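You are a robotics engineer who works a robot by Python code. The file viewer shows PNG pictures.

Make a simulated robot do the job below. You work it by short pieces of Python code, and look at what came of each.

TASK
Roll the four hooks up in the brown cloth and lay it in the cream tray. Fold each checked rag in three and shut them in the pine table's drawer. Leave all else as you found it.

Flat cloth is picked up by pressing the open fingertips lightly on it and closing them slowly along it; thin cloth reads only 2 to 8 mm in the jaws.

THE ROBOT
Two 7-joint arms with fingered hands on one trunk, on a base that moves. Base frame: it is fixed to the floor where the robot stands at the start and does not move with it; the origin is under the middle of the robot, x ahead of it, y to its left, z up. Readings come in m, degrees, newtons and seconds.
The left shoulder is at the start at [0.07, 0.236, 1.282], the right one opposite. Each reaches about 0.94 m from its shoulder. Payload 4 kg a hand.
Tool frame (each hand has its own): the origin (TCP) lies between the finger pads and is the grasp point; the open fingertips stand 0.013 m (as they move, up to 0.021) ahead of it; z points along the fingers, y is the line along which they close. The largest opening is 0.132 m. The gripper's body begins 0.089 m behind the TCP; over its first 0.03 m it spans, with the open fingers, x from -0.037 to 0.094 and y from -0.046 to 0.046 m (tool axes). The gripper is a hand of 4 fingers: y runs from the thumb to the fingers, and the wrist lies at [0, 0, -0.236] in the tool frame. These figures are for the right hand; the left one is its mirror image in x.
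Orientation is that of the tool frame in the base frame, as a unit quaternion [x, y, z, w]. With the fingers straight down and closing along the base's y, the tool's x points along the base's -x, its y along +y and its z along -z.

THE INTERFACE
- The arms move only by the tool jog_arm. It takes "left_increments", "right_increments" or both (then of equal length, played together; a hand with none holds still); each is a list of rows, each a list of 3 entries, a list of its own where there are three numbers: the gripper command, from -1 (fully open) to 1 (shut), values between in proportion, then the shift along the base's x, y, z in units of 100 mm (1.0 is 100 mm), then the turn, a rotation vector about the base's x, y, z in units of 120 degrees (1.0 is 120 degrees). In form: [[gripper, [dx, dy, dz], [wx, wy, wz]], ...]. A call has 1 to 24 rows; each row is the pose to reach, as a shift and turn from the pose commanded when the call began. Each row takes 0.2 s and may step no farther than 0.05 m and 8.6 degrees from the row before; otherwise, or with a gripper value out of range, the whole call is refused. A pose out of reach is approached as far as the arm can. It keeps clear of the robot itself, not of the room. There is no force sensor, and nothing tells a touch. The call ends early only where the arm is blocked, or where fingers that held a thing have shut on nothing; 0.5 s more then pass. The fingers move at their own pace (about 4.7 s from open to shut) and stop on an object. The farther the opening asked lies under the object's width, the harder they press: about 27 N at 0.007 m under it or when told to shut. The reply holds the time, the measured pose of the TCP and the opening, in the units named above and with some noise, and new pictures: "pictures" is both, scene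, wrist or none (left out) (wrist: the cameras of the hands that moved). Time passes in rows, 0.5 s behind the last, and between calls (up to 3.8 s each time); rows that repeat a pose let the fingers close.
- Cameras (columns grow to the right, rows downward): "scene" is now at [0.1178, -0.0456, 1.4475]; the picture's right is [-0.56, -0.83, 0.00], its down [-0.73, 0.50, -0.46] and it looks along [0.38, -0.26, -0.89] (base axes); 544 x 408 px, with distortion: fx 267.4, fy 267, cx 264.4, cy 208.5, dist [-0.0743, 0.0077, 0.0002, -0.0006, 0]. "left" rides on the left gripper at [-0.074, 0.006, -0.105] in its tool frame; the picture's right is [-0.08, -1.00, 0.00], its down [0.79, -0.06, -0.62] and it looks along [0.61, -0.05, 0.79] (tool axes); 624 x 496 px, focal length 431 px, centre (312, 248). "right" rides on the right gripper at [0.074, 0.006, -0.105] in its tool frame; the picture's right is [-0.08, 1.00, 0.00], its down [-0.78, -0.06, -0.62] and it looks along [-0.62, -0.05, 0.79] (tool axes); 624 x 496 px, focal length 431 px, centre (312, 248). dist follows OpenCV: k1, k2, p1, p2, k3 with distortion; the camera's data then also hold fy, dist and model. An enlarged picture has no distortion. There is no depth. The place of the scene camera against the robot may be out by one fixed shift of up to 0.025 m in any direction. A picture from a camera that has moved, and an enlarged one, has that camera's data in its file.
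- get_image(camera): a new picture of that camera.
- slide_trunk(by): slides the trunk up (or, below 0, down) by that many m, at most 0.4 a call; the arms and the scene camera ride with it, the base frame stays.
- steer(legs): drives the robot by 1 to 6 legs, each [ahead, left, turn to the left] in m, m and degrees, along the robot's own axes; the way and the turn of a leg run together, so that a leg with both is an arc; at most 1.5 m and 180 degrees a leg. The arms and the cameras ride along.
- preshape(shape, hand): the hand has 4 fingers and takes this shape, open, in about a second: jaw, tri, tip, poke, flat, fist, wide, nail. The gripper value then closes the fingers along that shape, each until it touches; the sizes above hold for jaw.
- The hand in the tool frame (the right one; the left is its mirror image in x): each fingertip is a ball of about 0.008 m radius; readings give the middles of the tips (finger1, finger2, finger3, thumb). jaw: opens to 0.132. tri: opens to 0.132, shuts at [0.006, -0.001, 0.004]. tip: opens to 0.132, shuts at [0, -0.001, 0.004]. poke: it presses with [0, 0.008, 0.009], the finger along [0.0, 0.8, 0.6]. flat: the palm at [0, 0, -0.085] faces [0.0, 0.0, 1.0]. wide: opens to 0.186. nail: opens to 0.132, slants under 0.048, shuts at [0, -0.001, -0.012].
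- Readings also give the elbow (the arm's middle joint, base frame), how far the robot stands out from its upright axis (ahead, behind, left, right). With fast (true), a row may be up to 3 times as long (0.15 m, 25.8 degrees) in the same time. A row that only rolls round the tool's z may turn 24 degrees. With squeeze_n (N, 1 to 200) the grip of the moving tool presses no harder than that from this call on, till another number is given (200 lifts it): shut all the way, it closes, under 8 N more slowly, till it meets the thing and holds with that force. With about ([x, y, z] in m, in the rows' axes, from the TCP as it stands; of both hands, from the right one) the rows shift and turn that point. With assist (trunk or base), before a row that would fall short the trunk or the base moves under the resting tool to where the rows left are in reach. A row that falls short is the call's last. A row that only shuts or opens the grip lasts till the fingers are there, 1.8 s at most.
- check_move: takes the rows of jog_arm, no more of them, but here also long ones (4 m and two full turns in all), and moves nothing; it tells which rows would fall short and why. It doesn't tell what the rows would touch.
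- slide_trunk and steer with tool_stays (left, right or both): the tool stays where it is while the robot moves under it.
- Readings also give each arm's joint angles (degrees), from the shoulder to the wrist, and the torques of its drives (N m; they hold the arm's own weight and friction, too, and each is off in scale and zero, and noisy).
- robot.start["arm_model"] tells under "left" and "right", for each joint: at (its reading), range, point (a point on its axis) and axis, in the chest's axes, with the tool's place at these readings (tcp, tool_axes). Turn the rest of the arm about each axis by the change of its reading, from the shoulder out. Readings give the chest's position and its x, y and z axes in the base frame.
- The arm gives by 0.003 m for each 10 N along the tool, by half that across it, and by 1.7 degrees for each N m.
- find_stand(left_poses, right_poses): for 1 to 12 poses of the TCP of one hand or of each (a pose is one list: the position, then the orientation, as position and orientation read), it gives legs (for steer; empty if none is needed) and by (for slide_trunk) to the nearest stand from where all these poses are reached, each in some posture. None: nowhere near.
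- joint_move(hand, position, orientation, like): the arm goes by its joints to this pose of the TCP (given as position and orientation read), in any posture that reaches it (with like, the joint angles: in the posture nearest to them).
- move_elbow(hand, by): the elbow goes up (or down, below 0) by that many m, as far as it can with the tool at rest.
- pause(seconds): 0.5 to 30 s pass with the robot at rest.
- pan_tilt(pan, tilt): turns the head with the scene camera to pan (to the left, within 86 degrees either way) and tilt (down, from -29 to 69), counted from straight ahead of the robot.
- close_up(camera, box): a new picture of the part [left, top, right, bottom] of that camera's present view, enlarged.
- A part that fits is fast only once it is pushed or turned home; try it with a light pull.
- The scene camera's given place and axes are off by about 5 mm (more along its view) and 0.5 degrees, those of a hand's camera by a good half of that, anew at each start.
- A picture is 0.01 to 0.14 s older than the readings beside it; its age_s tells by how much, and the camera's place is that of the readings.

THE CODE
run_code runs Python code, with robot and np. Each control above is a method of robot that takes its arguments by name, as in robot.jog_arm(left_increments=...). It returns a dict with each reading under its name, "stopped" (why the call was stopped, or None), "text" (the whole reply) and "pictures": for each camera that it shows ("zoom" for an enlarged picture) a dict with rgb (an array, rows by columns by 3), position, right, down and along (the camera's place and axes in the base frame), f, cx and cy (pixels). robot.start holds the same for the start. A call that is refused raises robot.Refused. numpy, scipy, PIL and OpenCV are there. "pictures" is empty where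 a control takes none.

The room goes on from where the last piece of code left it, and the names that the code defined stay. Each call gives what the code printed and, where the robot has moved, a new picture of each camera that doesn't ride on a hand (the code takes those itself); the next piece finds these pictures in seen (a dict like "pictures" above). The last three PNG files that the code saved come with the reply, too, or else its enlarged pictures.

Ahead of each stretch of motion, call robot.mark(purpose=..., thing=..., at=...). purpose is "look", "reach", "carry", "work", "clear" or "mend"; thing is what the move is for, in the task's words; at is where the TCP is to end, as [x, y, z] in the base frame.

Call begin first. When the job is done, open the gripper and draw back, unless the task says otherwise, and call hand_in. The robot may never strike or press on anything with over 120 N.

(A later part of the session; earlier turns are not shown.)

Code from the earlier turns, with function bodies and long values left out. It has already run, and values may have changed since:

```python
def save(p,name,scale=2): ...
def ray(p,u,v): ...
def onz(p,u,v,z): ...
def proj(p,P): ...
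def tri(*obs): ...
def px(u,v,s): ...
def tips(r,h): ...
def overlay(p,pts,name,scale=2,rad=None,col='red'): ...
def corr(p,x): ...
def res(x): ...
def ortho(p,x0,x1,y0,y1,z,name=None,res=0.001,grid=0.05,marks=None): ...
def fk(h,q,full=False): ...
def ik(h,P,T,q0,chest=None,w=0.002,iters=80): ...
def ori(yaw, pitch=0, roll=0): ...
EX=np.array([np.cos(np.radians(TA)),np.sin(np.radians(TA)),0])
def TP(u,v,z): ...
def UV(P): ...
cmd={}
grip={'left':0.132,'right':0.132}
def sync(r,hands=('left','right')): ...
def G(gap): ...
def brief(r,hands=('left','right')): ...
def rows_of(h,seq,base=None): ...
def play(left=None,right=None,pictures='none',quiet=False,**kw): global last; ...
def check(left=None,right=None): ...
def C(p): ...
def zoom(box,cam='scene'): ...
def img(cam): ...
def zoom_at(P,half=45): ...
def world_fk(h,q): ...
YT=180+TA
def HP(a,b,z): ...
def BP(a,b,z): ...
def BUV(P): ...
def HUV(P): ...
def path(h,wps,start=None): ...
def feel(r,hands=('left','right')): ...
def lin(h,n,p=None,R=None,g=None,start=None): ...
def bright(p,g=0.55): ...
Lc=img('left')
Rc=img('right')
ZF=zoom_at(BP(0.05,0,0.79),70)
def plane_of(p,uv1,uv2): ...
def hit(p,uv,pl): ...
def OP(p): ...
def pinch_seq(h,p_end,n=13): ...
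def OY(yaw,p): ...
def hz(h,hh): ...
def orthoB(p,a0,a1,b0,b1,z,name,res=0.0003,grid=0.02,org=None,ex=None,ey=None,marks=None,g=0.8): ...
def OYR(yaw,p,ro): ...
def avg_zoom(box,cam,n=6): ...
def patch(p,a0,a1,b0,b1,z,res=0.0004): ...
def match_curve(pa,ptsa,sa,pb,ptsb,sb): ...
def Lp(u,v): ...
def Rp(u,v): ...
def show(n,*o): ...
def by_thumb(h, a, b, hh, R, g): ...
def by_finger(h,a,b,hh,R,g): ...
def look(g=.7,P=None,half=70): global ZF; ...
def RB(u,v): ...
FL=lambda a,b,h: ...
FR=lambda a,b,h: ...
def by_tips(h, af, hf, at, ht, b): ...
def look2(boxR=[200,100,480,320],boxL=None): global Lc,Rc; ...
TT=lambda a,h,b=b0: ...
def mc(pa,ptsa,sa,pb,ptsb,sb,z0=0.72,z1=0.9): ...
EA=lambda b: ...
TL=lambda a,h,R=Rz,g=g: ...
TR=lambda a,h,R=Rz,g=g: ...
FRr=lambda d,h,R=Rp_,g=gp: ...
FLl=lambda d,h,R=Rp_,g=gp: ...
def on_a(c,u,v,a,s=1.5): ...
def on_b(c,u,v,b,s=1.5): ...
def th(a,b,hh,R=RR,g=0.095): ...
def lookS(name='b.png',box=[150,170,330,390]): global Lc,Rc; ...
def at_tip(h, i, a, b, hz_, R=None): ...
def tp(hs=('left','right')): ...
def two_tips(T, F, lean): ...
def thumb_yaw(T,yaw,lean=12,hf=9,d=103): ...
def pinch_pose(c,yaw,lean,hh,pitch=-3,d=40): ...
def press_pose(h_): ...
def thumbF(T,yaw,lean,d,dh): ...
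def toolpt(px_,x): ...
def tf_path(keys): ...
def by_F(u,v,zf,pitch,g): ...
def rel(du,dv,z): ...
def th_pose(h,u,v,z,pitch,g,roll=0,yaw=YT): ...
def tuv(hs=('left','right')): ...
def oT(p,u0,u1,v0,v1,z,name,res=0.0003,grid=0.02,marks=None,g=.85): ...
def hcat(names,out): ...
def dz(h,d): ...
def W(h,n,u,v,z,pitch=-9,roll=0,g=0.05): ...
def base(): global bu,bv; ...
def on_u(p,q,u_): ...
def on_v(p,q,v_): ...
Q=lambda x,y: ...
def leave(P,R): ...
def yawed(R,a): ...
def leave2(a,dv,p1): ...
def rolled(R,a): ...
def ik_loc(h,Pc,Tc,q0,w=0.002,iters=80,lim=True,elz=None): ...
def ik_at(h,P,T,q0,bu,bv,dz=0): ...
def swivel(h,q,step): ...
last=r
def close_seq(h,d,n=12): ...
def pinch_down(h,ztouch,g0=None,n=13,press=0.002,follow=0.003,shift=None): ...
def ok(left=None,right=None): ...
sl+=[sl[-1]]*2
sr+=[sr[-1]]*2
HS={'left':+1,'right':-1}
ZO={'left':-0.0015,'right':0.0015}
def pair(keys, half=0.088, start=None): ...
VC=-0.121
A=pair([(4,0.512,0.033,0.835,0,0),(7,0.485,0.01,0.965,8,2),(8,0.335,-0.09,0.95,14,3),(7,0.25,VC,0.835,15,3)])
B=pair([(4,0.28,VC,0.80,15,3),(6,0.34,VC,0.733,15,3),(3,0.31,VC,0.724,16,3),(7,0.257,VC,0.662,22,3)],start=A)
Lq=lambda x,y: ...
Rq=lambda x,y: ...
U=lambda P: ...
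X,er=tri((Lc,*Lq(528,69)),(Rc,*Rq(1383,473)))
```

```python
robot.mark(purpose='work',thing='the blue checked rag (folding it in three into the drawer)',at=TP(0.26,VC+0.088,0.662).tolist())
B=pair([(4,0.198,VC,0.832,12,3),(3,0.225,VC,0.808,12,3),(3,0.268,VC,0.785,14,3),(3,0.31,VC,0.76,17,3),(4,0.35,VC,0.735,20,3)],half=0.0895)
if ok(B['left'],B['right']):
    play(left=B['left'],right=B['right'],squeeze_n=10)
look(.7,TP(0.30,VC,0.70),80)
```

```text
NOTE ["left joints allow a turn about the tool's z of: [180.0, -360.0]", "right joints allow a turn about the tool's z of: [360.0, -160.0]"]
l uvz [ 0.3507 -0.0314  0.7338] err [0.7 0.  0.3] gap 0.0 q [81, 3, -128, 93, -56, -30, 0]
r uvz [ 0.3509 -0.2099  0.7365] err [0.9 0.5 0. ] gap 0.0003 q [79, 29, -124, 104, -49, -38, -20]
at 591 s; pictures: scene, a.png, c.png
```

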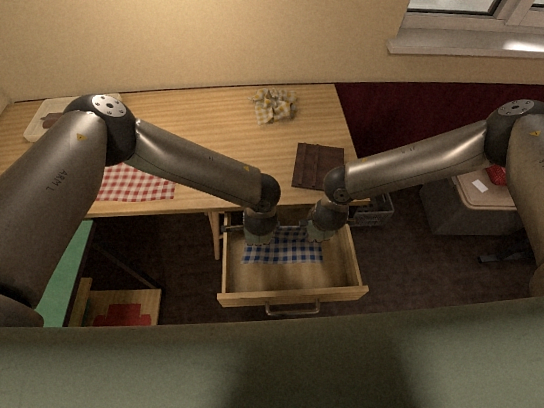

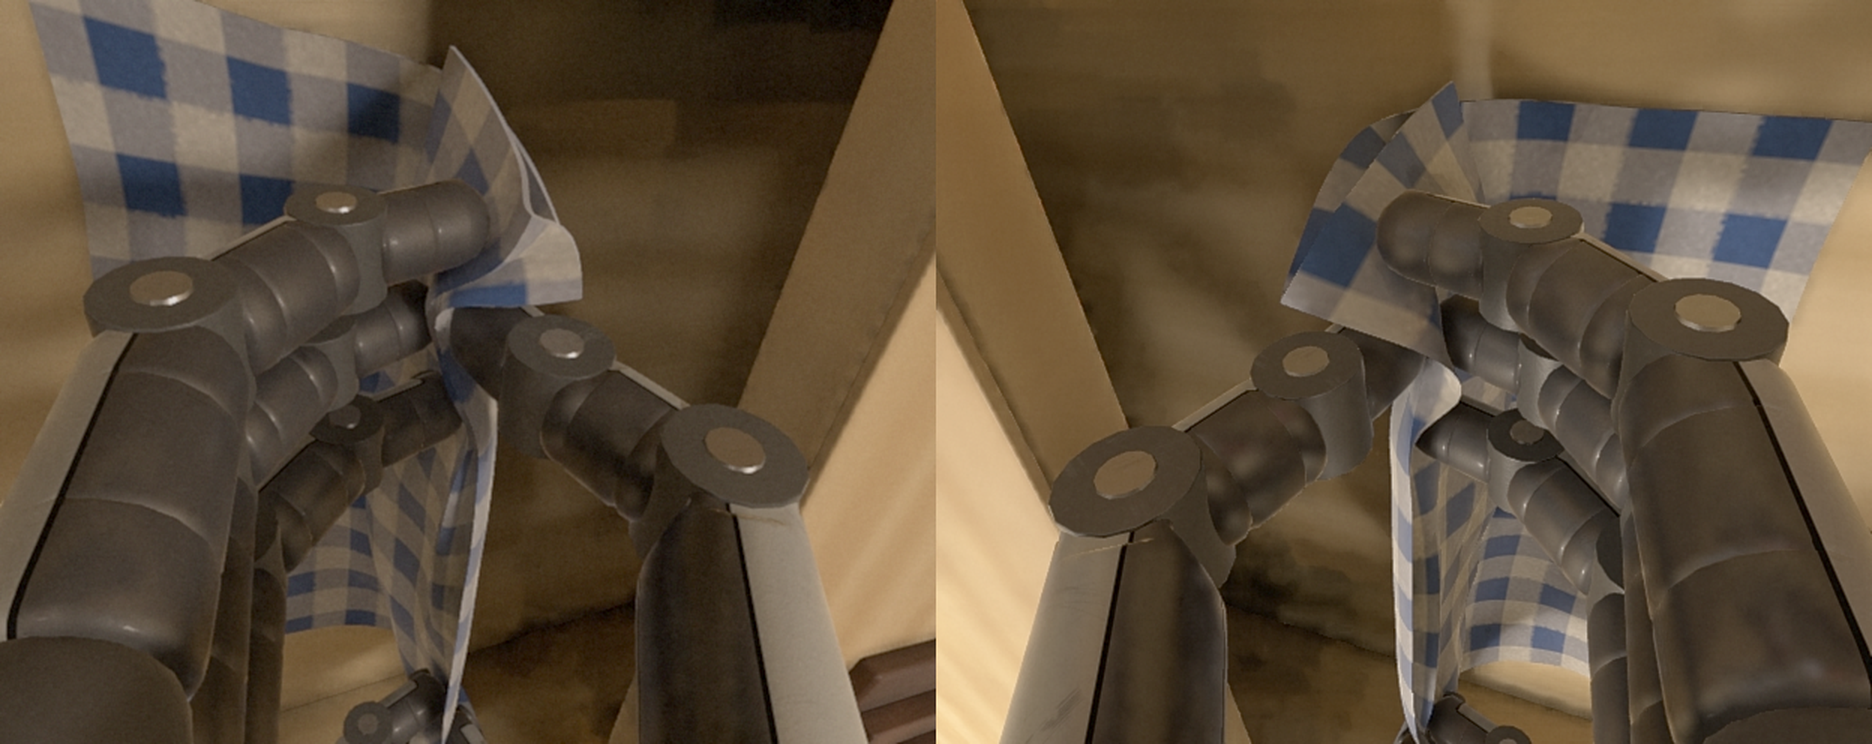

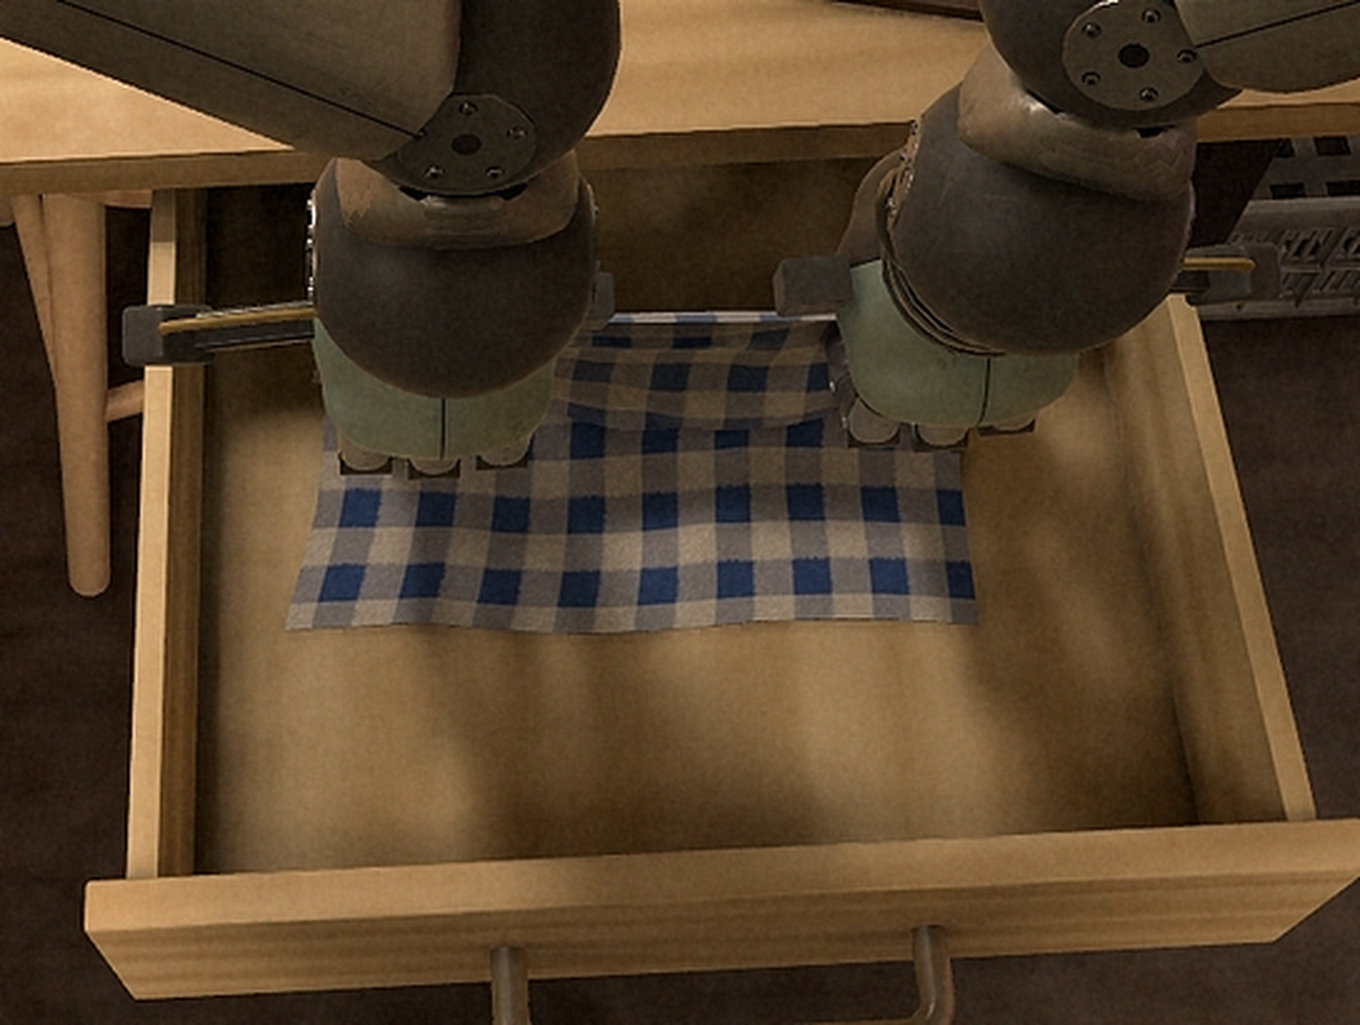

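```python
Q=lambda x,y:px(x,y,2.5)
# blue square corners seen by scene and hand cameras
for c,a,b in [(Lc,Lq(88,20),Q(319,601)),(Lc,Lq(125,212),Q(399,599)),(Rc,Rq(1832,118),Q(974,596)),(Rc,Rq(1775,265),Q(870,596))]:
    X,er=tri((c,*a),(ZF,*b));print(U(X),er)
for q in [(286,631),(430,625),(560,634),(700,627),(800,620),(976,625)]:print(U(onz(ZF,*Q(*q),0.649)),end=' ')
print();print('L edge',U(onz(Lc,*Lq(32,2),0.647)),U(onz(Lc,*Lq(90,270),0.647)),'R edge',U(onz(Rc,*Rq(1870,155),0.650)),U(onz(Rc,*Rq(1803,300),0.650)))
for q in [(570,412),(700,428),(820,418)]:print('flap',U(onz(ZF,*Q(*q),0.665)))
for nm,c,q in (('L flap',Lc,Lq(452,47)),('R flap',Rc,Rq(1452,82))):print(nm,[U(onz(c,*q,z)) for z in (0.68,0.665,0.65)])
```

```text
[287.0, 14.0, 652.0] [0.0001, 0.0001]
[284.0, -21.0, 668.0] [0.0049, 0.0049]
[272.0, -233.0, 660.0] [0.0009, 0.0009]
[275.0, -195.0, 658.0] [0.0012, 0.0012]
[277.0, 27.0, 649.0] [277.0, -28.0, 649.0] [270.0, -77.0, 649.0] [270.0, -130.0, 649.0] [271.0, -168.0, 649.0] [265.0, -234.0, 649.0] 
L edge [276.0, 17.0, 647.0] [272.0, -49.0, 647.0] R edge [259.0, -223.0, 650.0] [263.0, -182.0, 650.0]
flap [355.0, -86.0, 665.0]
flap [345.0, -136.0, 665.0]
flap [346.0, -184.0, 665.0]
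L flap [[364.0, 14.0, 680.0], [370.0, 11.0, 665.0], [375.0, 9.0, 650.0]]
R flap [[356.0, -245.0, 680.0], [360.0, -242.0, 665.0], [365.0, -239.0, 650.0]]
at 591 s; pictures: none, as the robot has not moved
```

```python
def pair2(keys,half=0.0895,start=None,skew=0.0,vc=None):
    out={};vc=VC if vc is None else vc
    for h in('left','right'):
        out[h]=path(h,[(n,TP(u+HS[h]*skew*k,vc+HS[h]*half,z+ZO[h]),ori(YT,p,HS[h]*3),None) for n,u,z,p,k in keys],start=None if start is None else start[h][-1])
    return out
B=pair2([(3,0.330,0.727,21,0.4),(3,0.311,0.709,23,0.8)],skew=0.0065)
if ok(B['left'],B['right']):
    play(left=B['left'],right=B['right'],squeeze_n=10)
look(.6,TP(0.30,VC,0.70),80)
```

```text
NOTE ["left joints allow a turn about the tool's z of: [190.0, -360.0]", "right joints allow a turn about the tool's z of: [360.0, -160.0]"]
l uvz [ 0.3164 -0.0311  0.7074] err [ 0.3  0.4 -0.1] gap 0.0 q [75, 3, -127, 94, -57, -41, 2]
r uvz [ 0.3069 -0.2097  0.7102] err [ 1.2  0.7 -0.3] gap 0.0003 q [72, 31, -125, 108, -44, -50, -23]
at 593 s; pictures: scene, a.png, c.png
```

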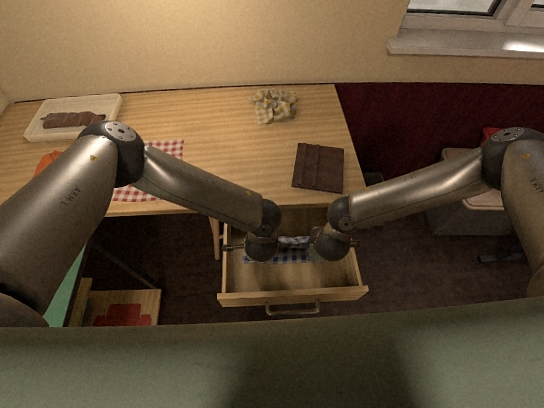

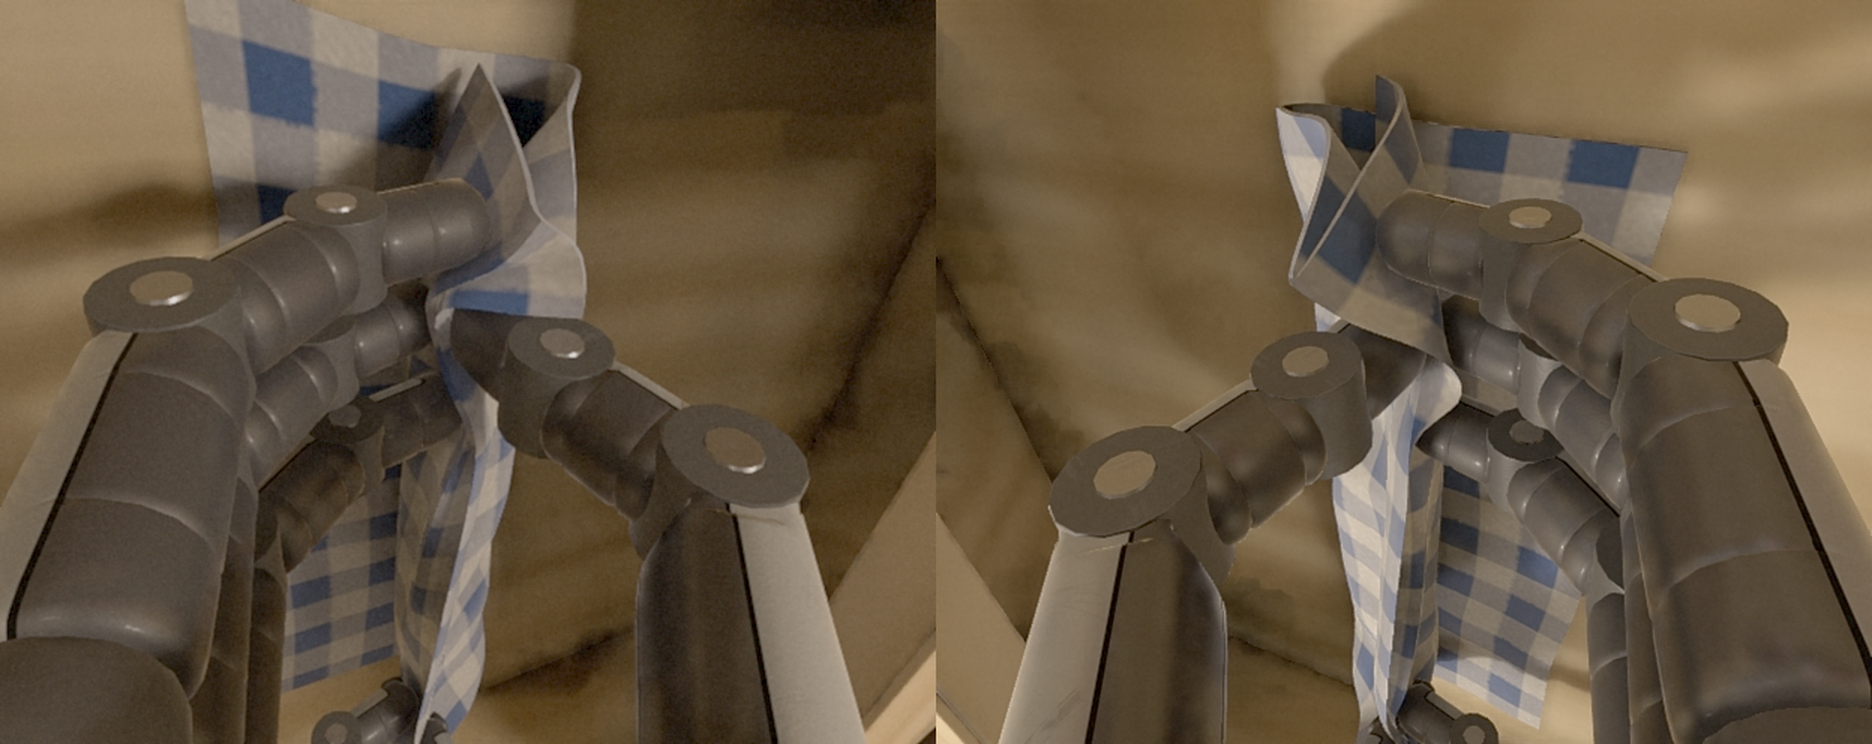

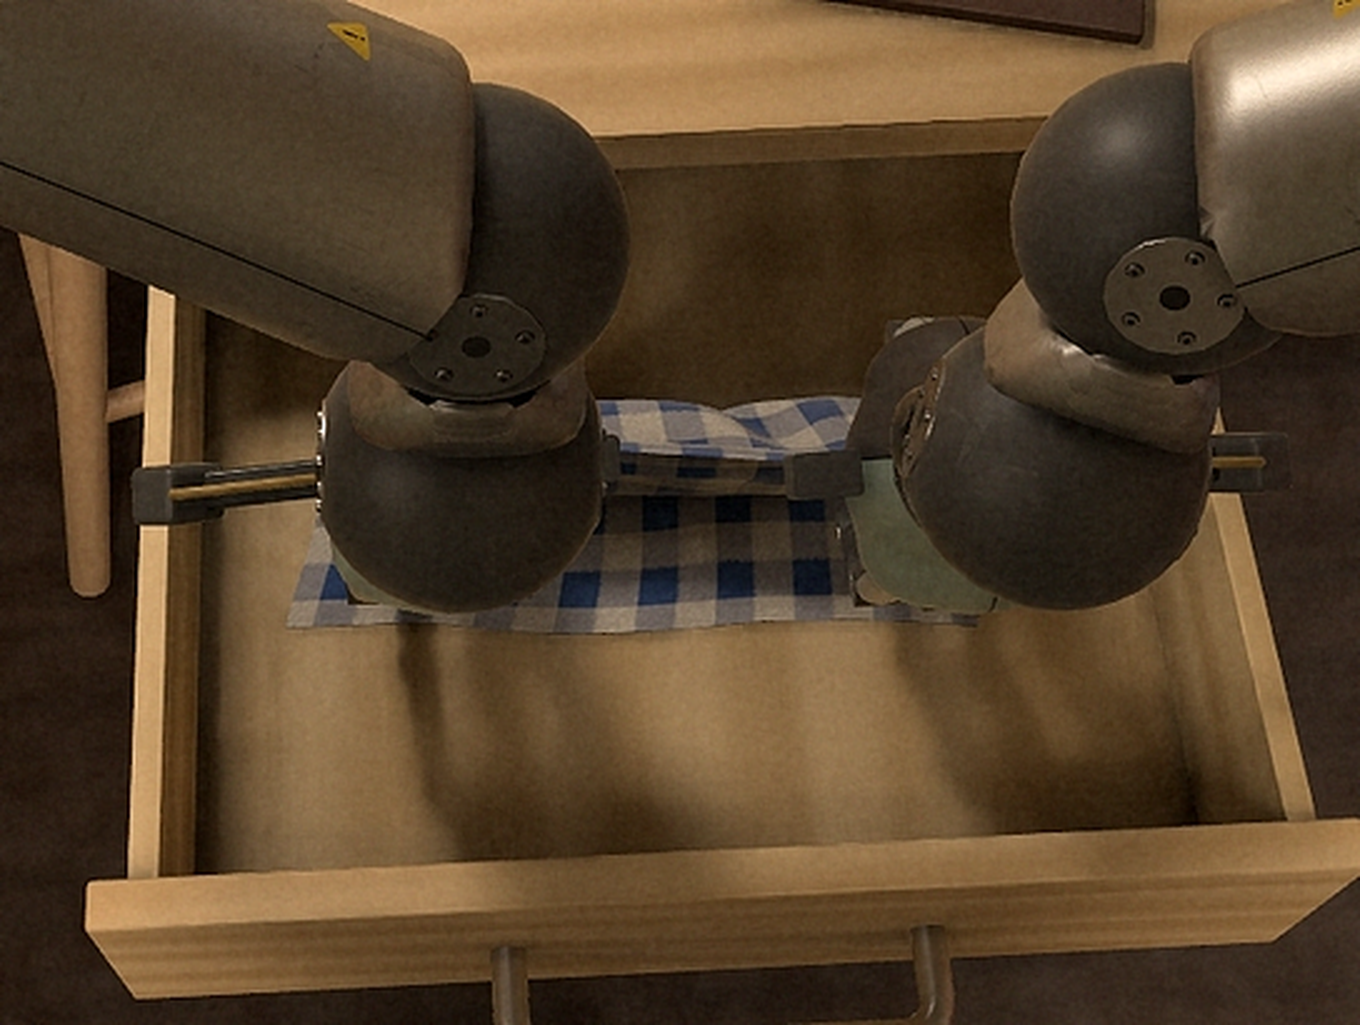

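```python
B=pair2([(3,0.292,0.690,25,1),(4,0.275,0.673,28,1)],skew=0.0065)
if ok(B['left'],B['right']):
    play(left=B['left'],right=B['right'],squeeze_n=10);tuv()
look(.6,TP(0.30,VC,0.70),80)
```

```text
NOTE ["left joints allow a turn about the tool's z of: [190.0, -360.0]", "right joints allow a turn about the tool's z of: [360.0, -160.0]"]
l uvz [ 0.2816 -0.0315  0.6709] err [ 0.1  0.  -0.6] gap 0.0 q [65, 3, -128, 92, -56, -54, 1]
r uvz [ 0.269  -0.2098  0.6747] err [0.5 0.7 0.2] gap 0.0003 q [63, 32, -127, 108, -29, -62, -35]
left [[280.4, -8.8, -115.2], [273.6, -30.5, -123.3], [279.0, -54.2, -119.8], [287.6, -32.3, -111.8]]
right [[266.7, -232.6, -110.8], [261.2, -210.3, -119.8], [266.0, -186.4, -115.2], [275.1, -209.8, -107.4]]
at 595 s; pictures: scene, a.png, c.png
```

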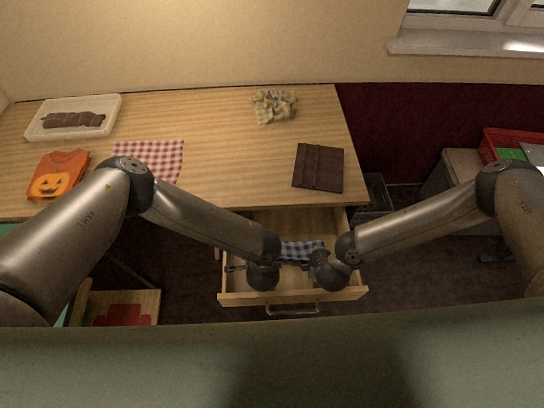

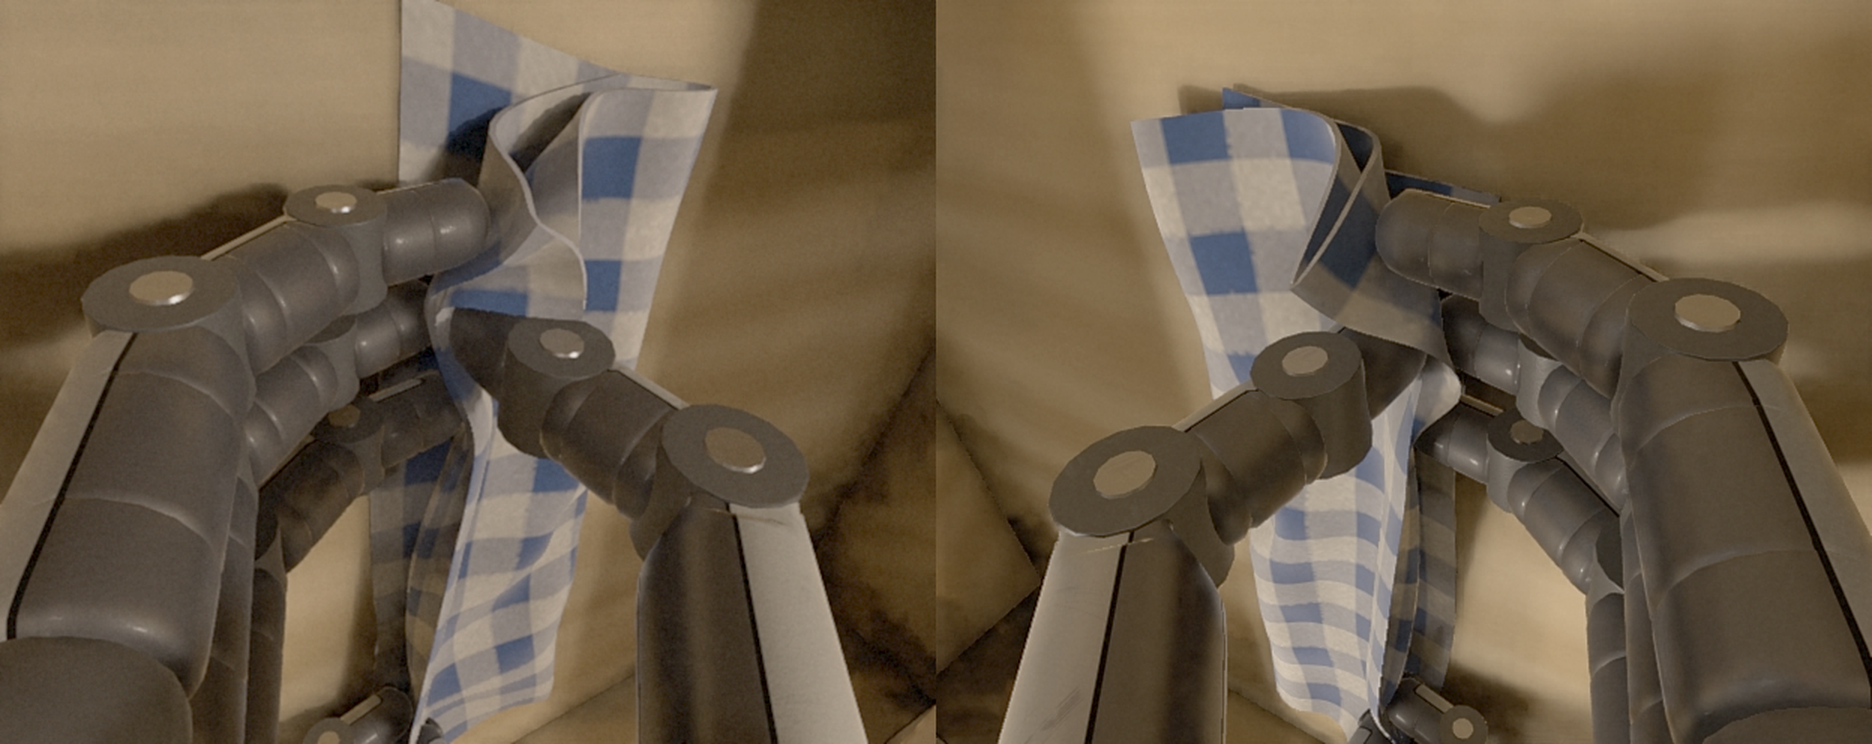

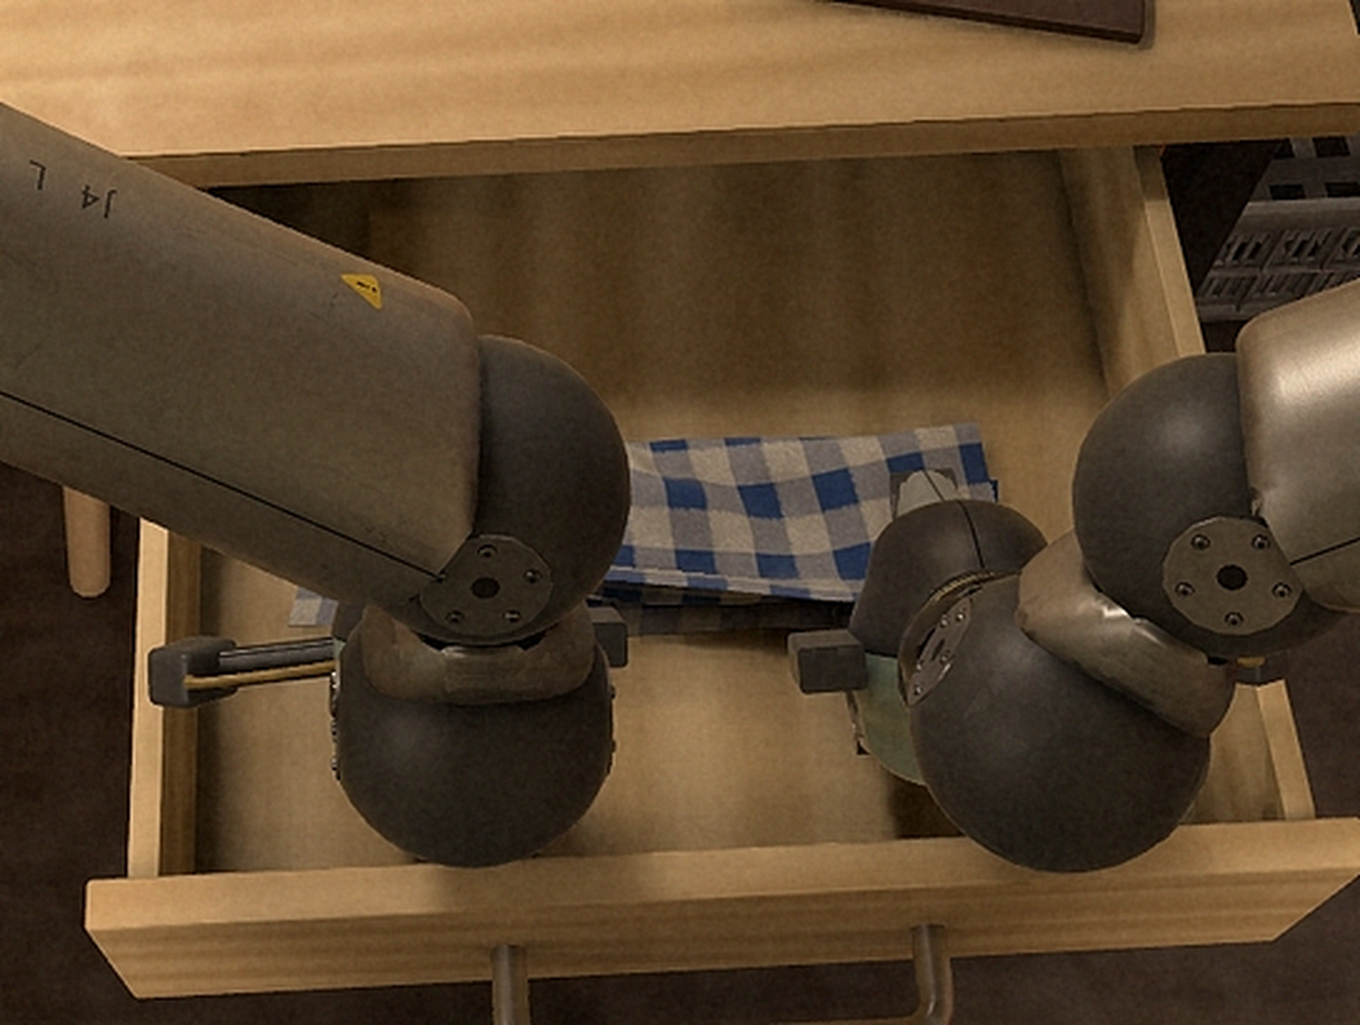

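```python
Z3=C(zoom_at(TP(0.31,-0.15,0.655),32));save(bright(Z3,.55),'c.png',2.3)
oT(Lc,0.24,0.39,-0.10,0.05,0.652,'t1.png',res=0.0002,grid=0.01,g=.55);oT(Rc,0.24,0.39,-0.28,-0.13,0.655,'t2.png',res=0.0002,grid=0.01,g=.55);hcat(['t1.png','t2.png'],'b.png')
for q in [(640,443),(750,437),(860,436),(975,424)]:print('crease',U(onz(ZF,*Q(*q),0.656)))
for q in [(640,585),(850,598)]:print('apex',U(onz(ZF,*Q(*q),0.68)))
save(bright(Z3,.55),'c.png',2.3)
```

```text
crease [344.0, -113.0, 656.0]
crease [344.0, -157.0, 656.0]
crease [342.0, -200.0, 656.0]
crease [344.0, -246.0, 656.0]
apex [277.0, -106.0, 680.0]
apex [267.0, -183.0, 680.0]
at 595 s; pictures: t2.png, b.png, c.png
```

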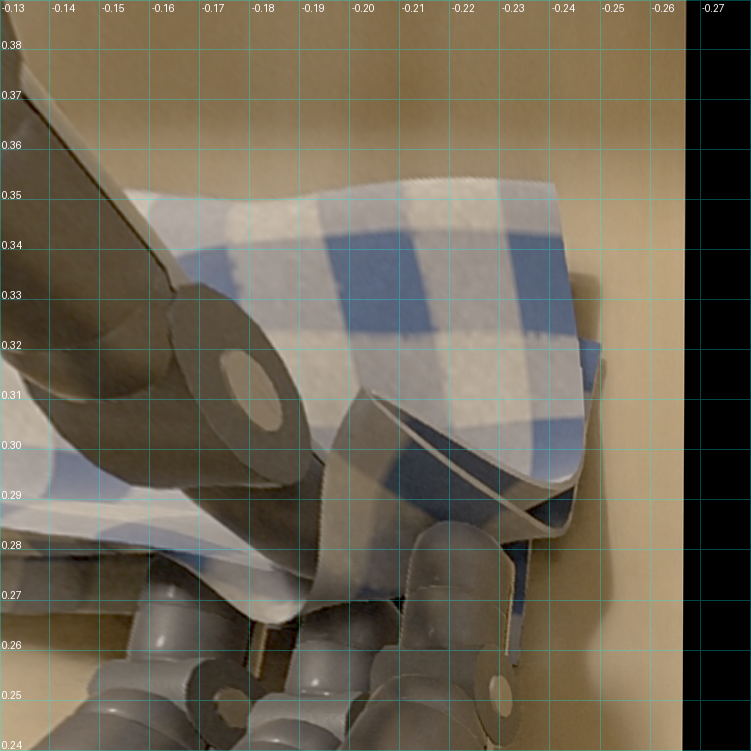

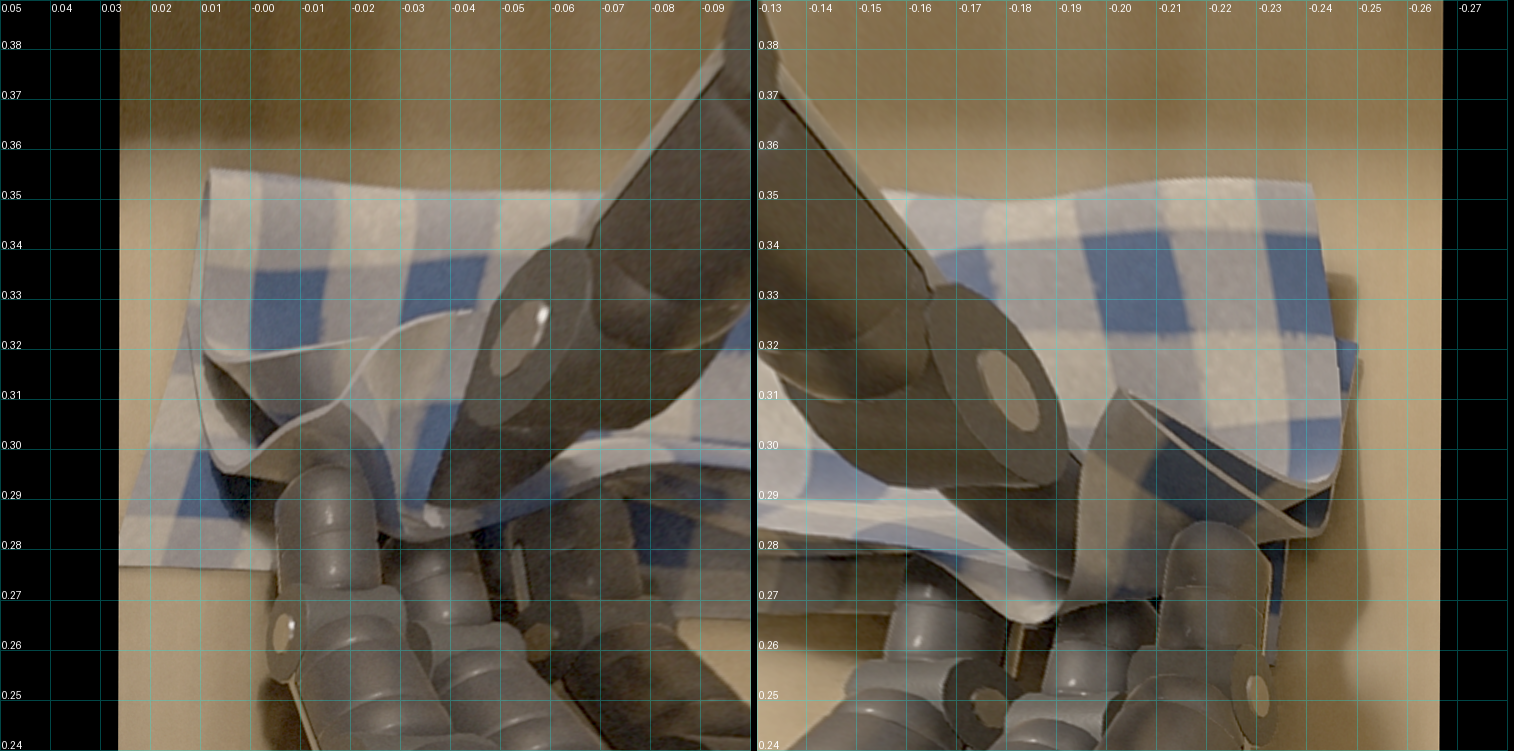

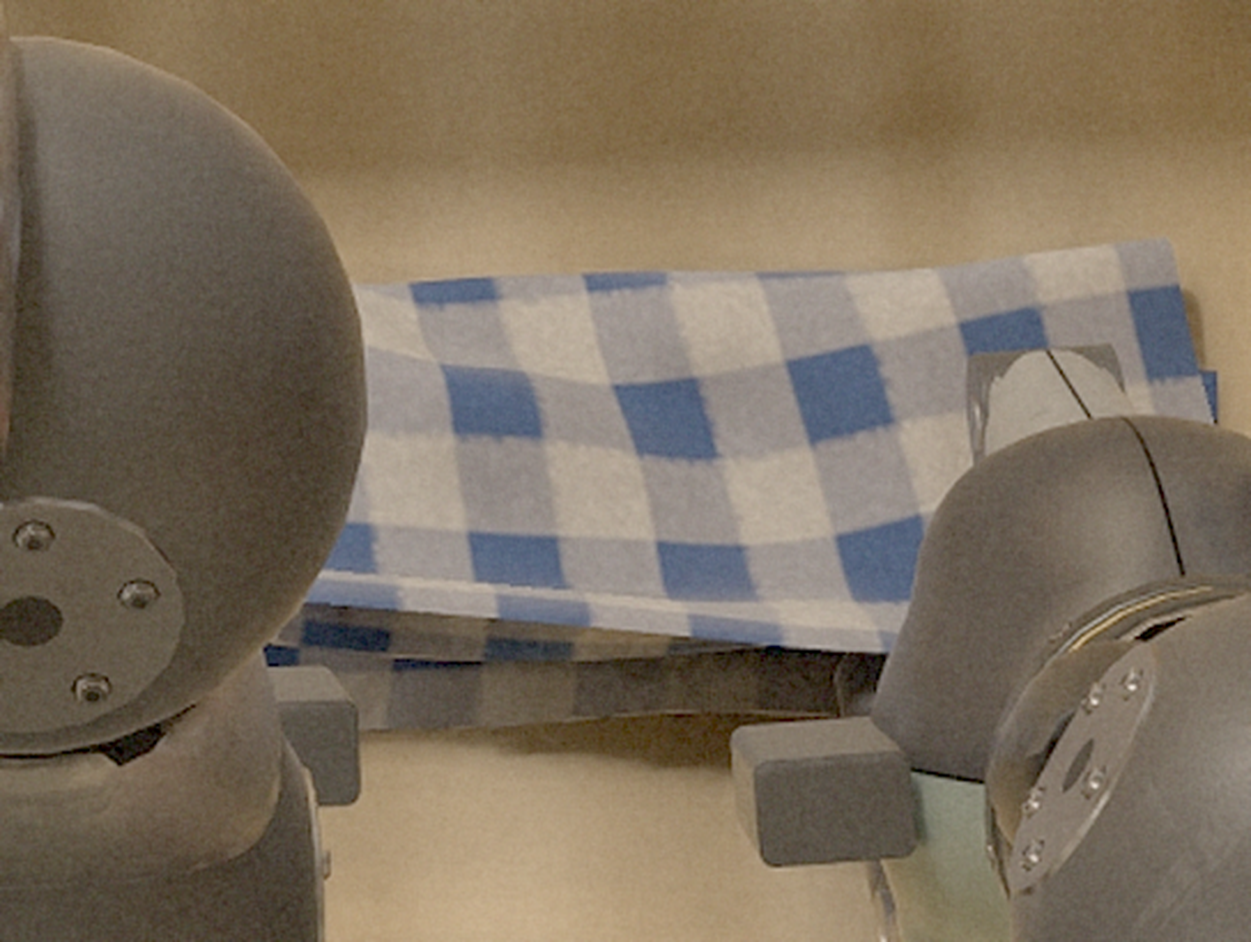

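```python
robot.mark(purpose='clear',thing='the blue checked rag, folded in the drawer',at=TP(0.27,-0.02,0.80).tolist())
def pair3(keys,half=0.0895,skew=0.0,start=None):
    out={}
    for h in('left','right'):
        out[h]=path(h,[(n,TP(u+HS[h]*skew,vc+HS[h]*half,z+ZO[h]),ori(YT,p,HS[h]*3),g) for n,u,vc,z,p,g in keys],start=None if start is None else start[h][-1])
    return out
B=pair3([(2,0.276,VC+0.009,0.673,27,0.0),(3,0.268,VC+0.009,0.672,22,0.016),(4,0.249,VC+0.009,0.671,14,0.03)],skew=0.0065)
if ok(B['left'],B['right']):
    play(left=B['left'],right=B['right'],squeeze_n=10);tuv()
look(.6,TP(0.30,VC,0.70),80)
```

```text
NOTE ["left joints allow a turn about the tool's z of: [180.0, -360.0]", "right joints allow a turn about the tool's z of: [360.0, -170.0]"]
l uvz [ 0.256  -0.022   0.6695] err [ 0.5  0.4 -0. ] gap 0.0295 q [67, 6, -123, 93, -58, -39, -3]
r uvz [ 0.2439 -0.2005  0.6739] err [1.5 0.9 1.4] gap 0.0302 q [60, 32, -114, 106, -52, -48, -25]
left [[234.3, 1.6, -122.8], [235.4, -21.4, -122.7], [236.2, -44.6, -124.2], [280.2, -21.9, -111.9]]
right [[222.7, -223.4, -118.4], [223.3, -201.3, -118.7], [222.6, -177.7, -119.2], [268.4, -200.8, -107.2]]
at 597 s; pictures: scene, a.png, c.png
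```

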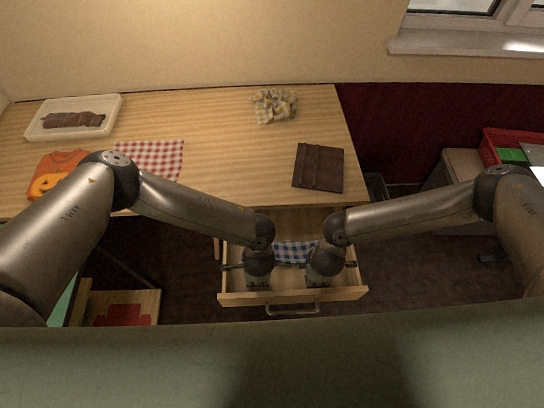

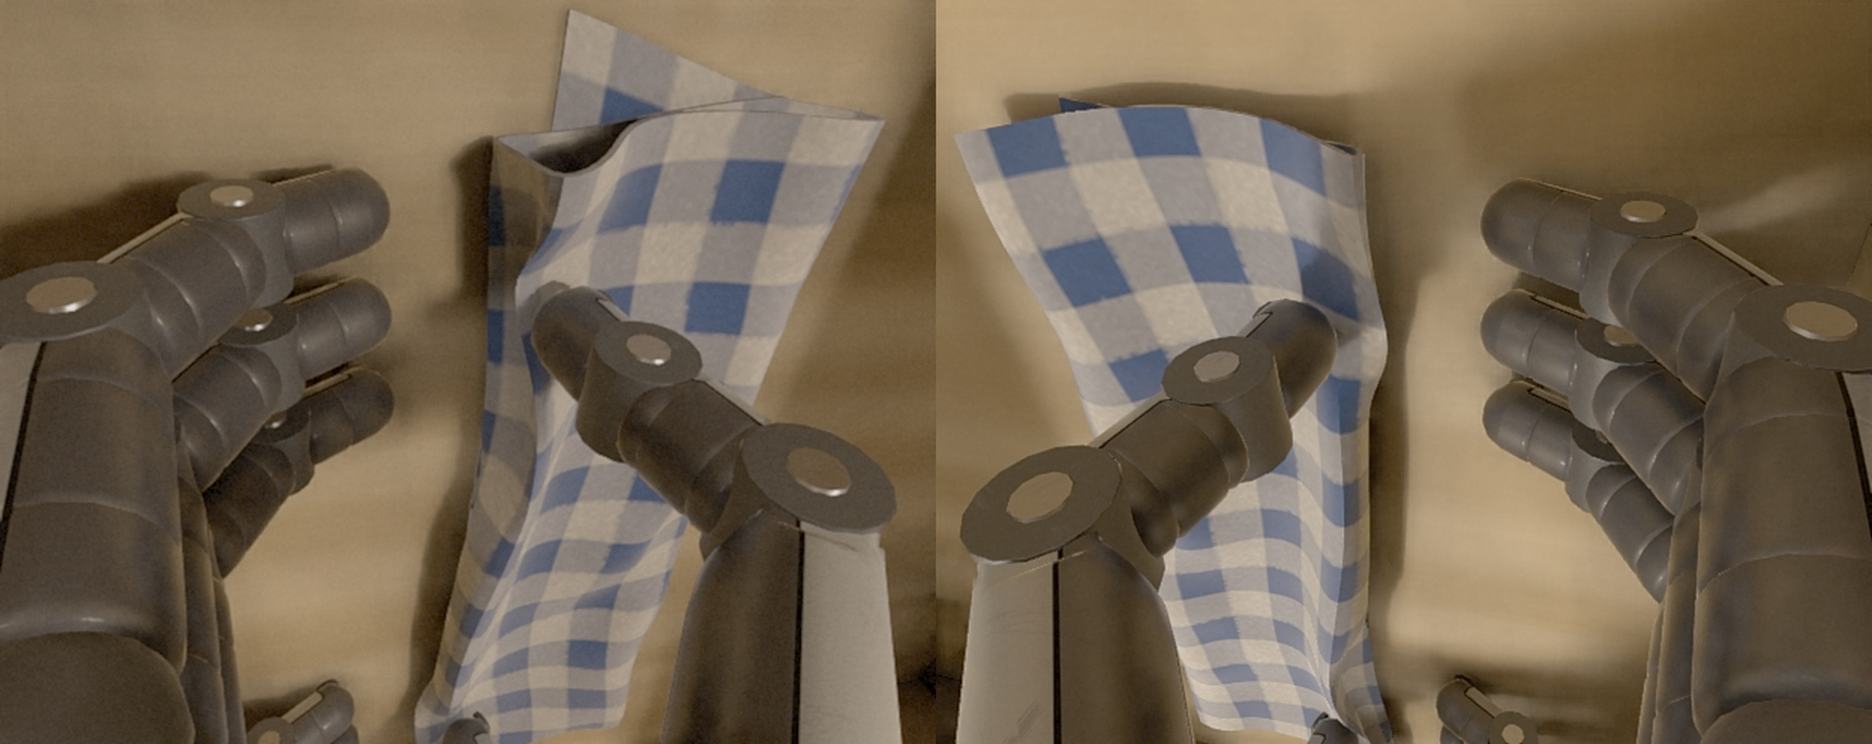

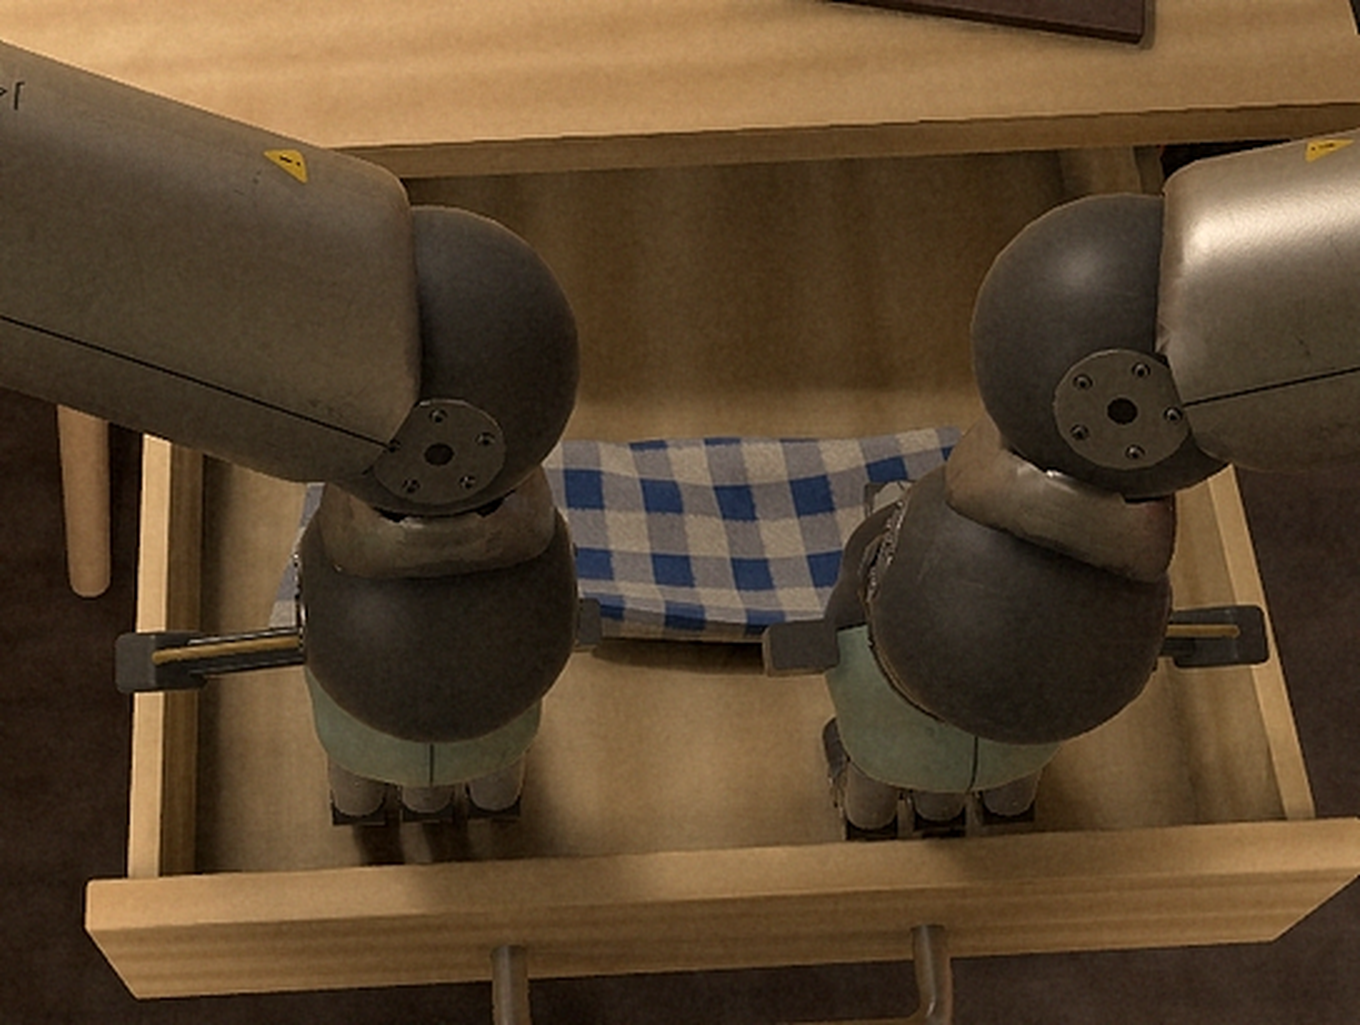

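```python
B=pair3([(2,0.251,VC+0.009,0.69,12,0.034),(6,0.30,VC+0.02,0.84,4,0.05)],skew=0.0065)
for h in B: B[h]=B[h]
if ok(B['left'],B['right']):
    play(left=B['left'],right=B['right'],squeeze_n=10)
look(.6,TP(0.30,VC,0.70),80)
for b_ in [(0.0,0.11),(0.05,0.11),(0.10,0.11),(0.10,0.06)]:
    print(b_,ik_at('right',TP(0.54,0.258,0.792),ori(YT,-4.5),[90,-10,-130,50,-60,25,-20],*b_)[:3],ik_at('left',TP(0.54,0.433,0.79),ori(YT,-4.5),[90,20,-120,80,-60,10,-40],*b_)[:3])
```

```text
NOTE ["left joints allow a turn about the tool's z of: [190.0, -170.0]", "right joints allow a turn about the tool's z of: [180.0, -170.0]"]
l uvz [ 0.3072 -0.0106  0.8387] err [0.8 0.9 0.2] gap 0.0488 q [88, 13, -112, 105, -72, -12, 1]
r uvz [ 0.2948 -0.1898  0.8425] err [1.4 0.5 1. ] gap 0.049 q [88, 30, -113, 115, -71, -16, -6]
(0.0, 0.11) (array([  74.,  -21., -104.,   34.,  -72.,    2.,  -33.]), np.float64(0.0089), np.float64(3.9)) (array([  90.,   39., -127.,   80.,  -57.,    9.,  -47.]), np.float64(0.0), np.float64(0.0))
(0.05, 0.11) (array([ 70., -21., -93.,  37., -79., -10., -33.]), np.float64(0.0001), np.float64(0.0)) (array([  91.,   45., -127.,   92.,  -57.,    3.,  -43.]), np.float64(0.0), np.float64(0.0))
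(0.1, 0.11) (array([  85.,  -19., -122.,   65.,  -61.,   13.,   -2.]), np.float64(0.0), np.float64(0.0)) (array([  92.,   51., -128.,  103.,  -57.,   -3.,  -40.]), np.float64(0.0), np.float64(0.0))
(0.1, 0.06) (array([ 65., -21., -87.,  47., -81., -21., -25.]), np.float64(0.0061), np.float64(2.8)) (array([  93.,   56., -130.,  100.,  -57.,   -1.,  -48.]), np.float64(0.0), np.float64(0.0))
at 599 s; pictures: scene, a.png, c.png
```

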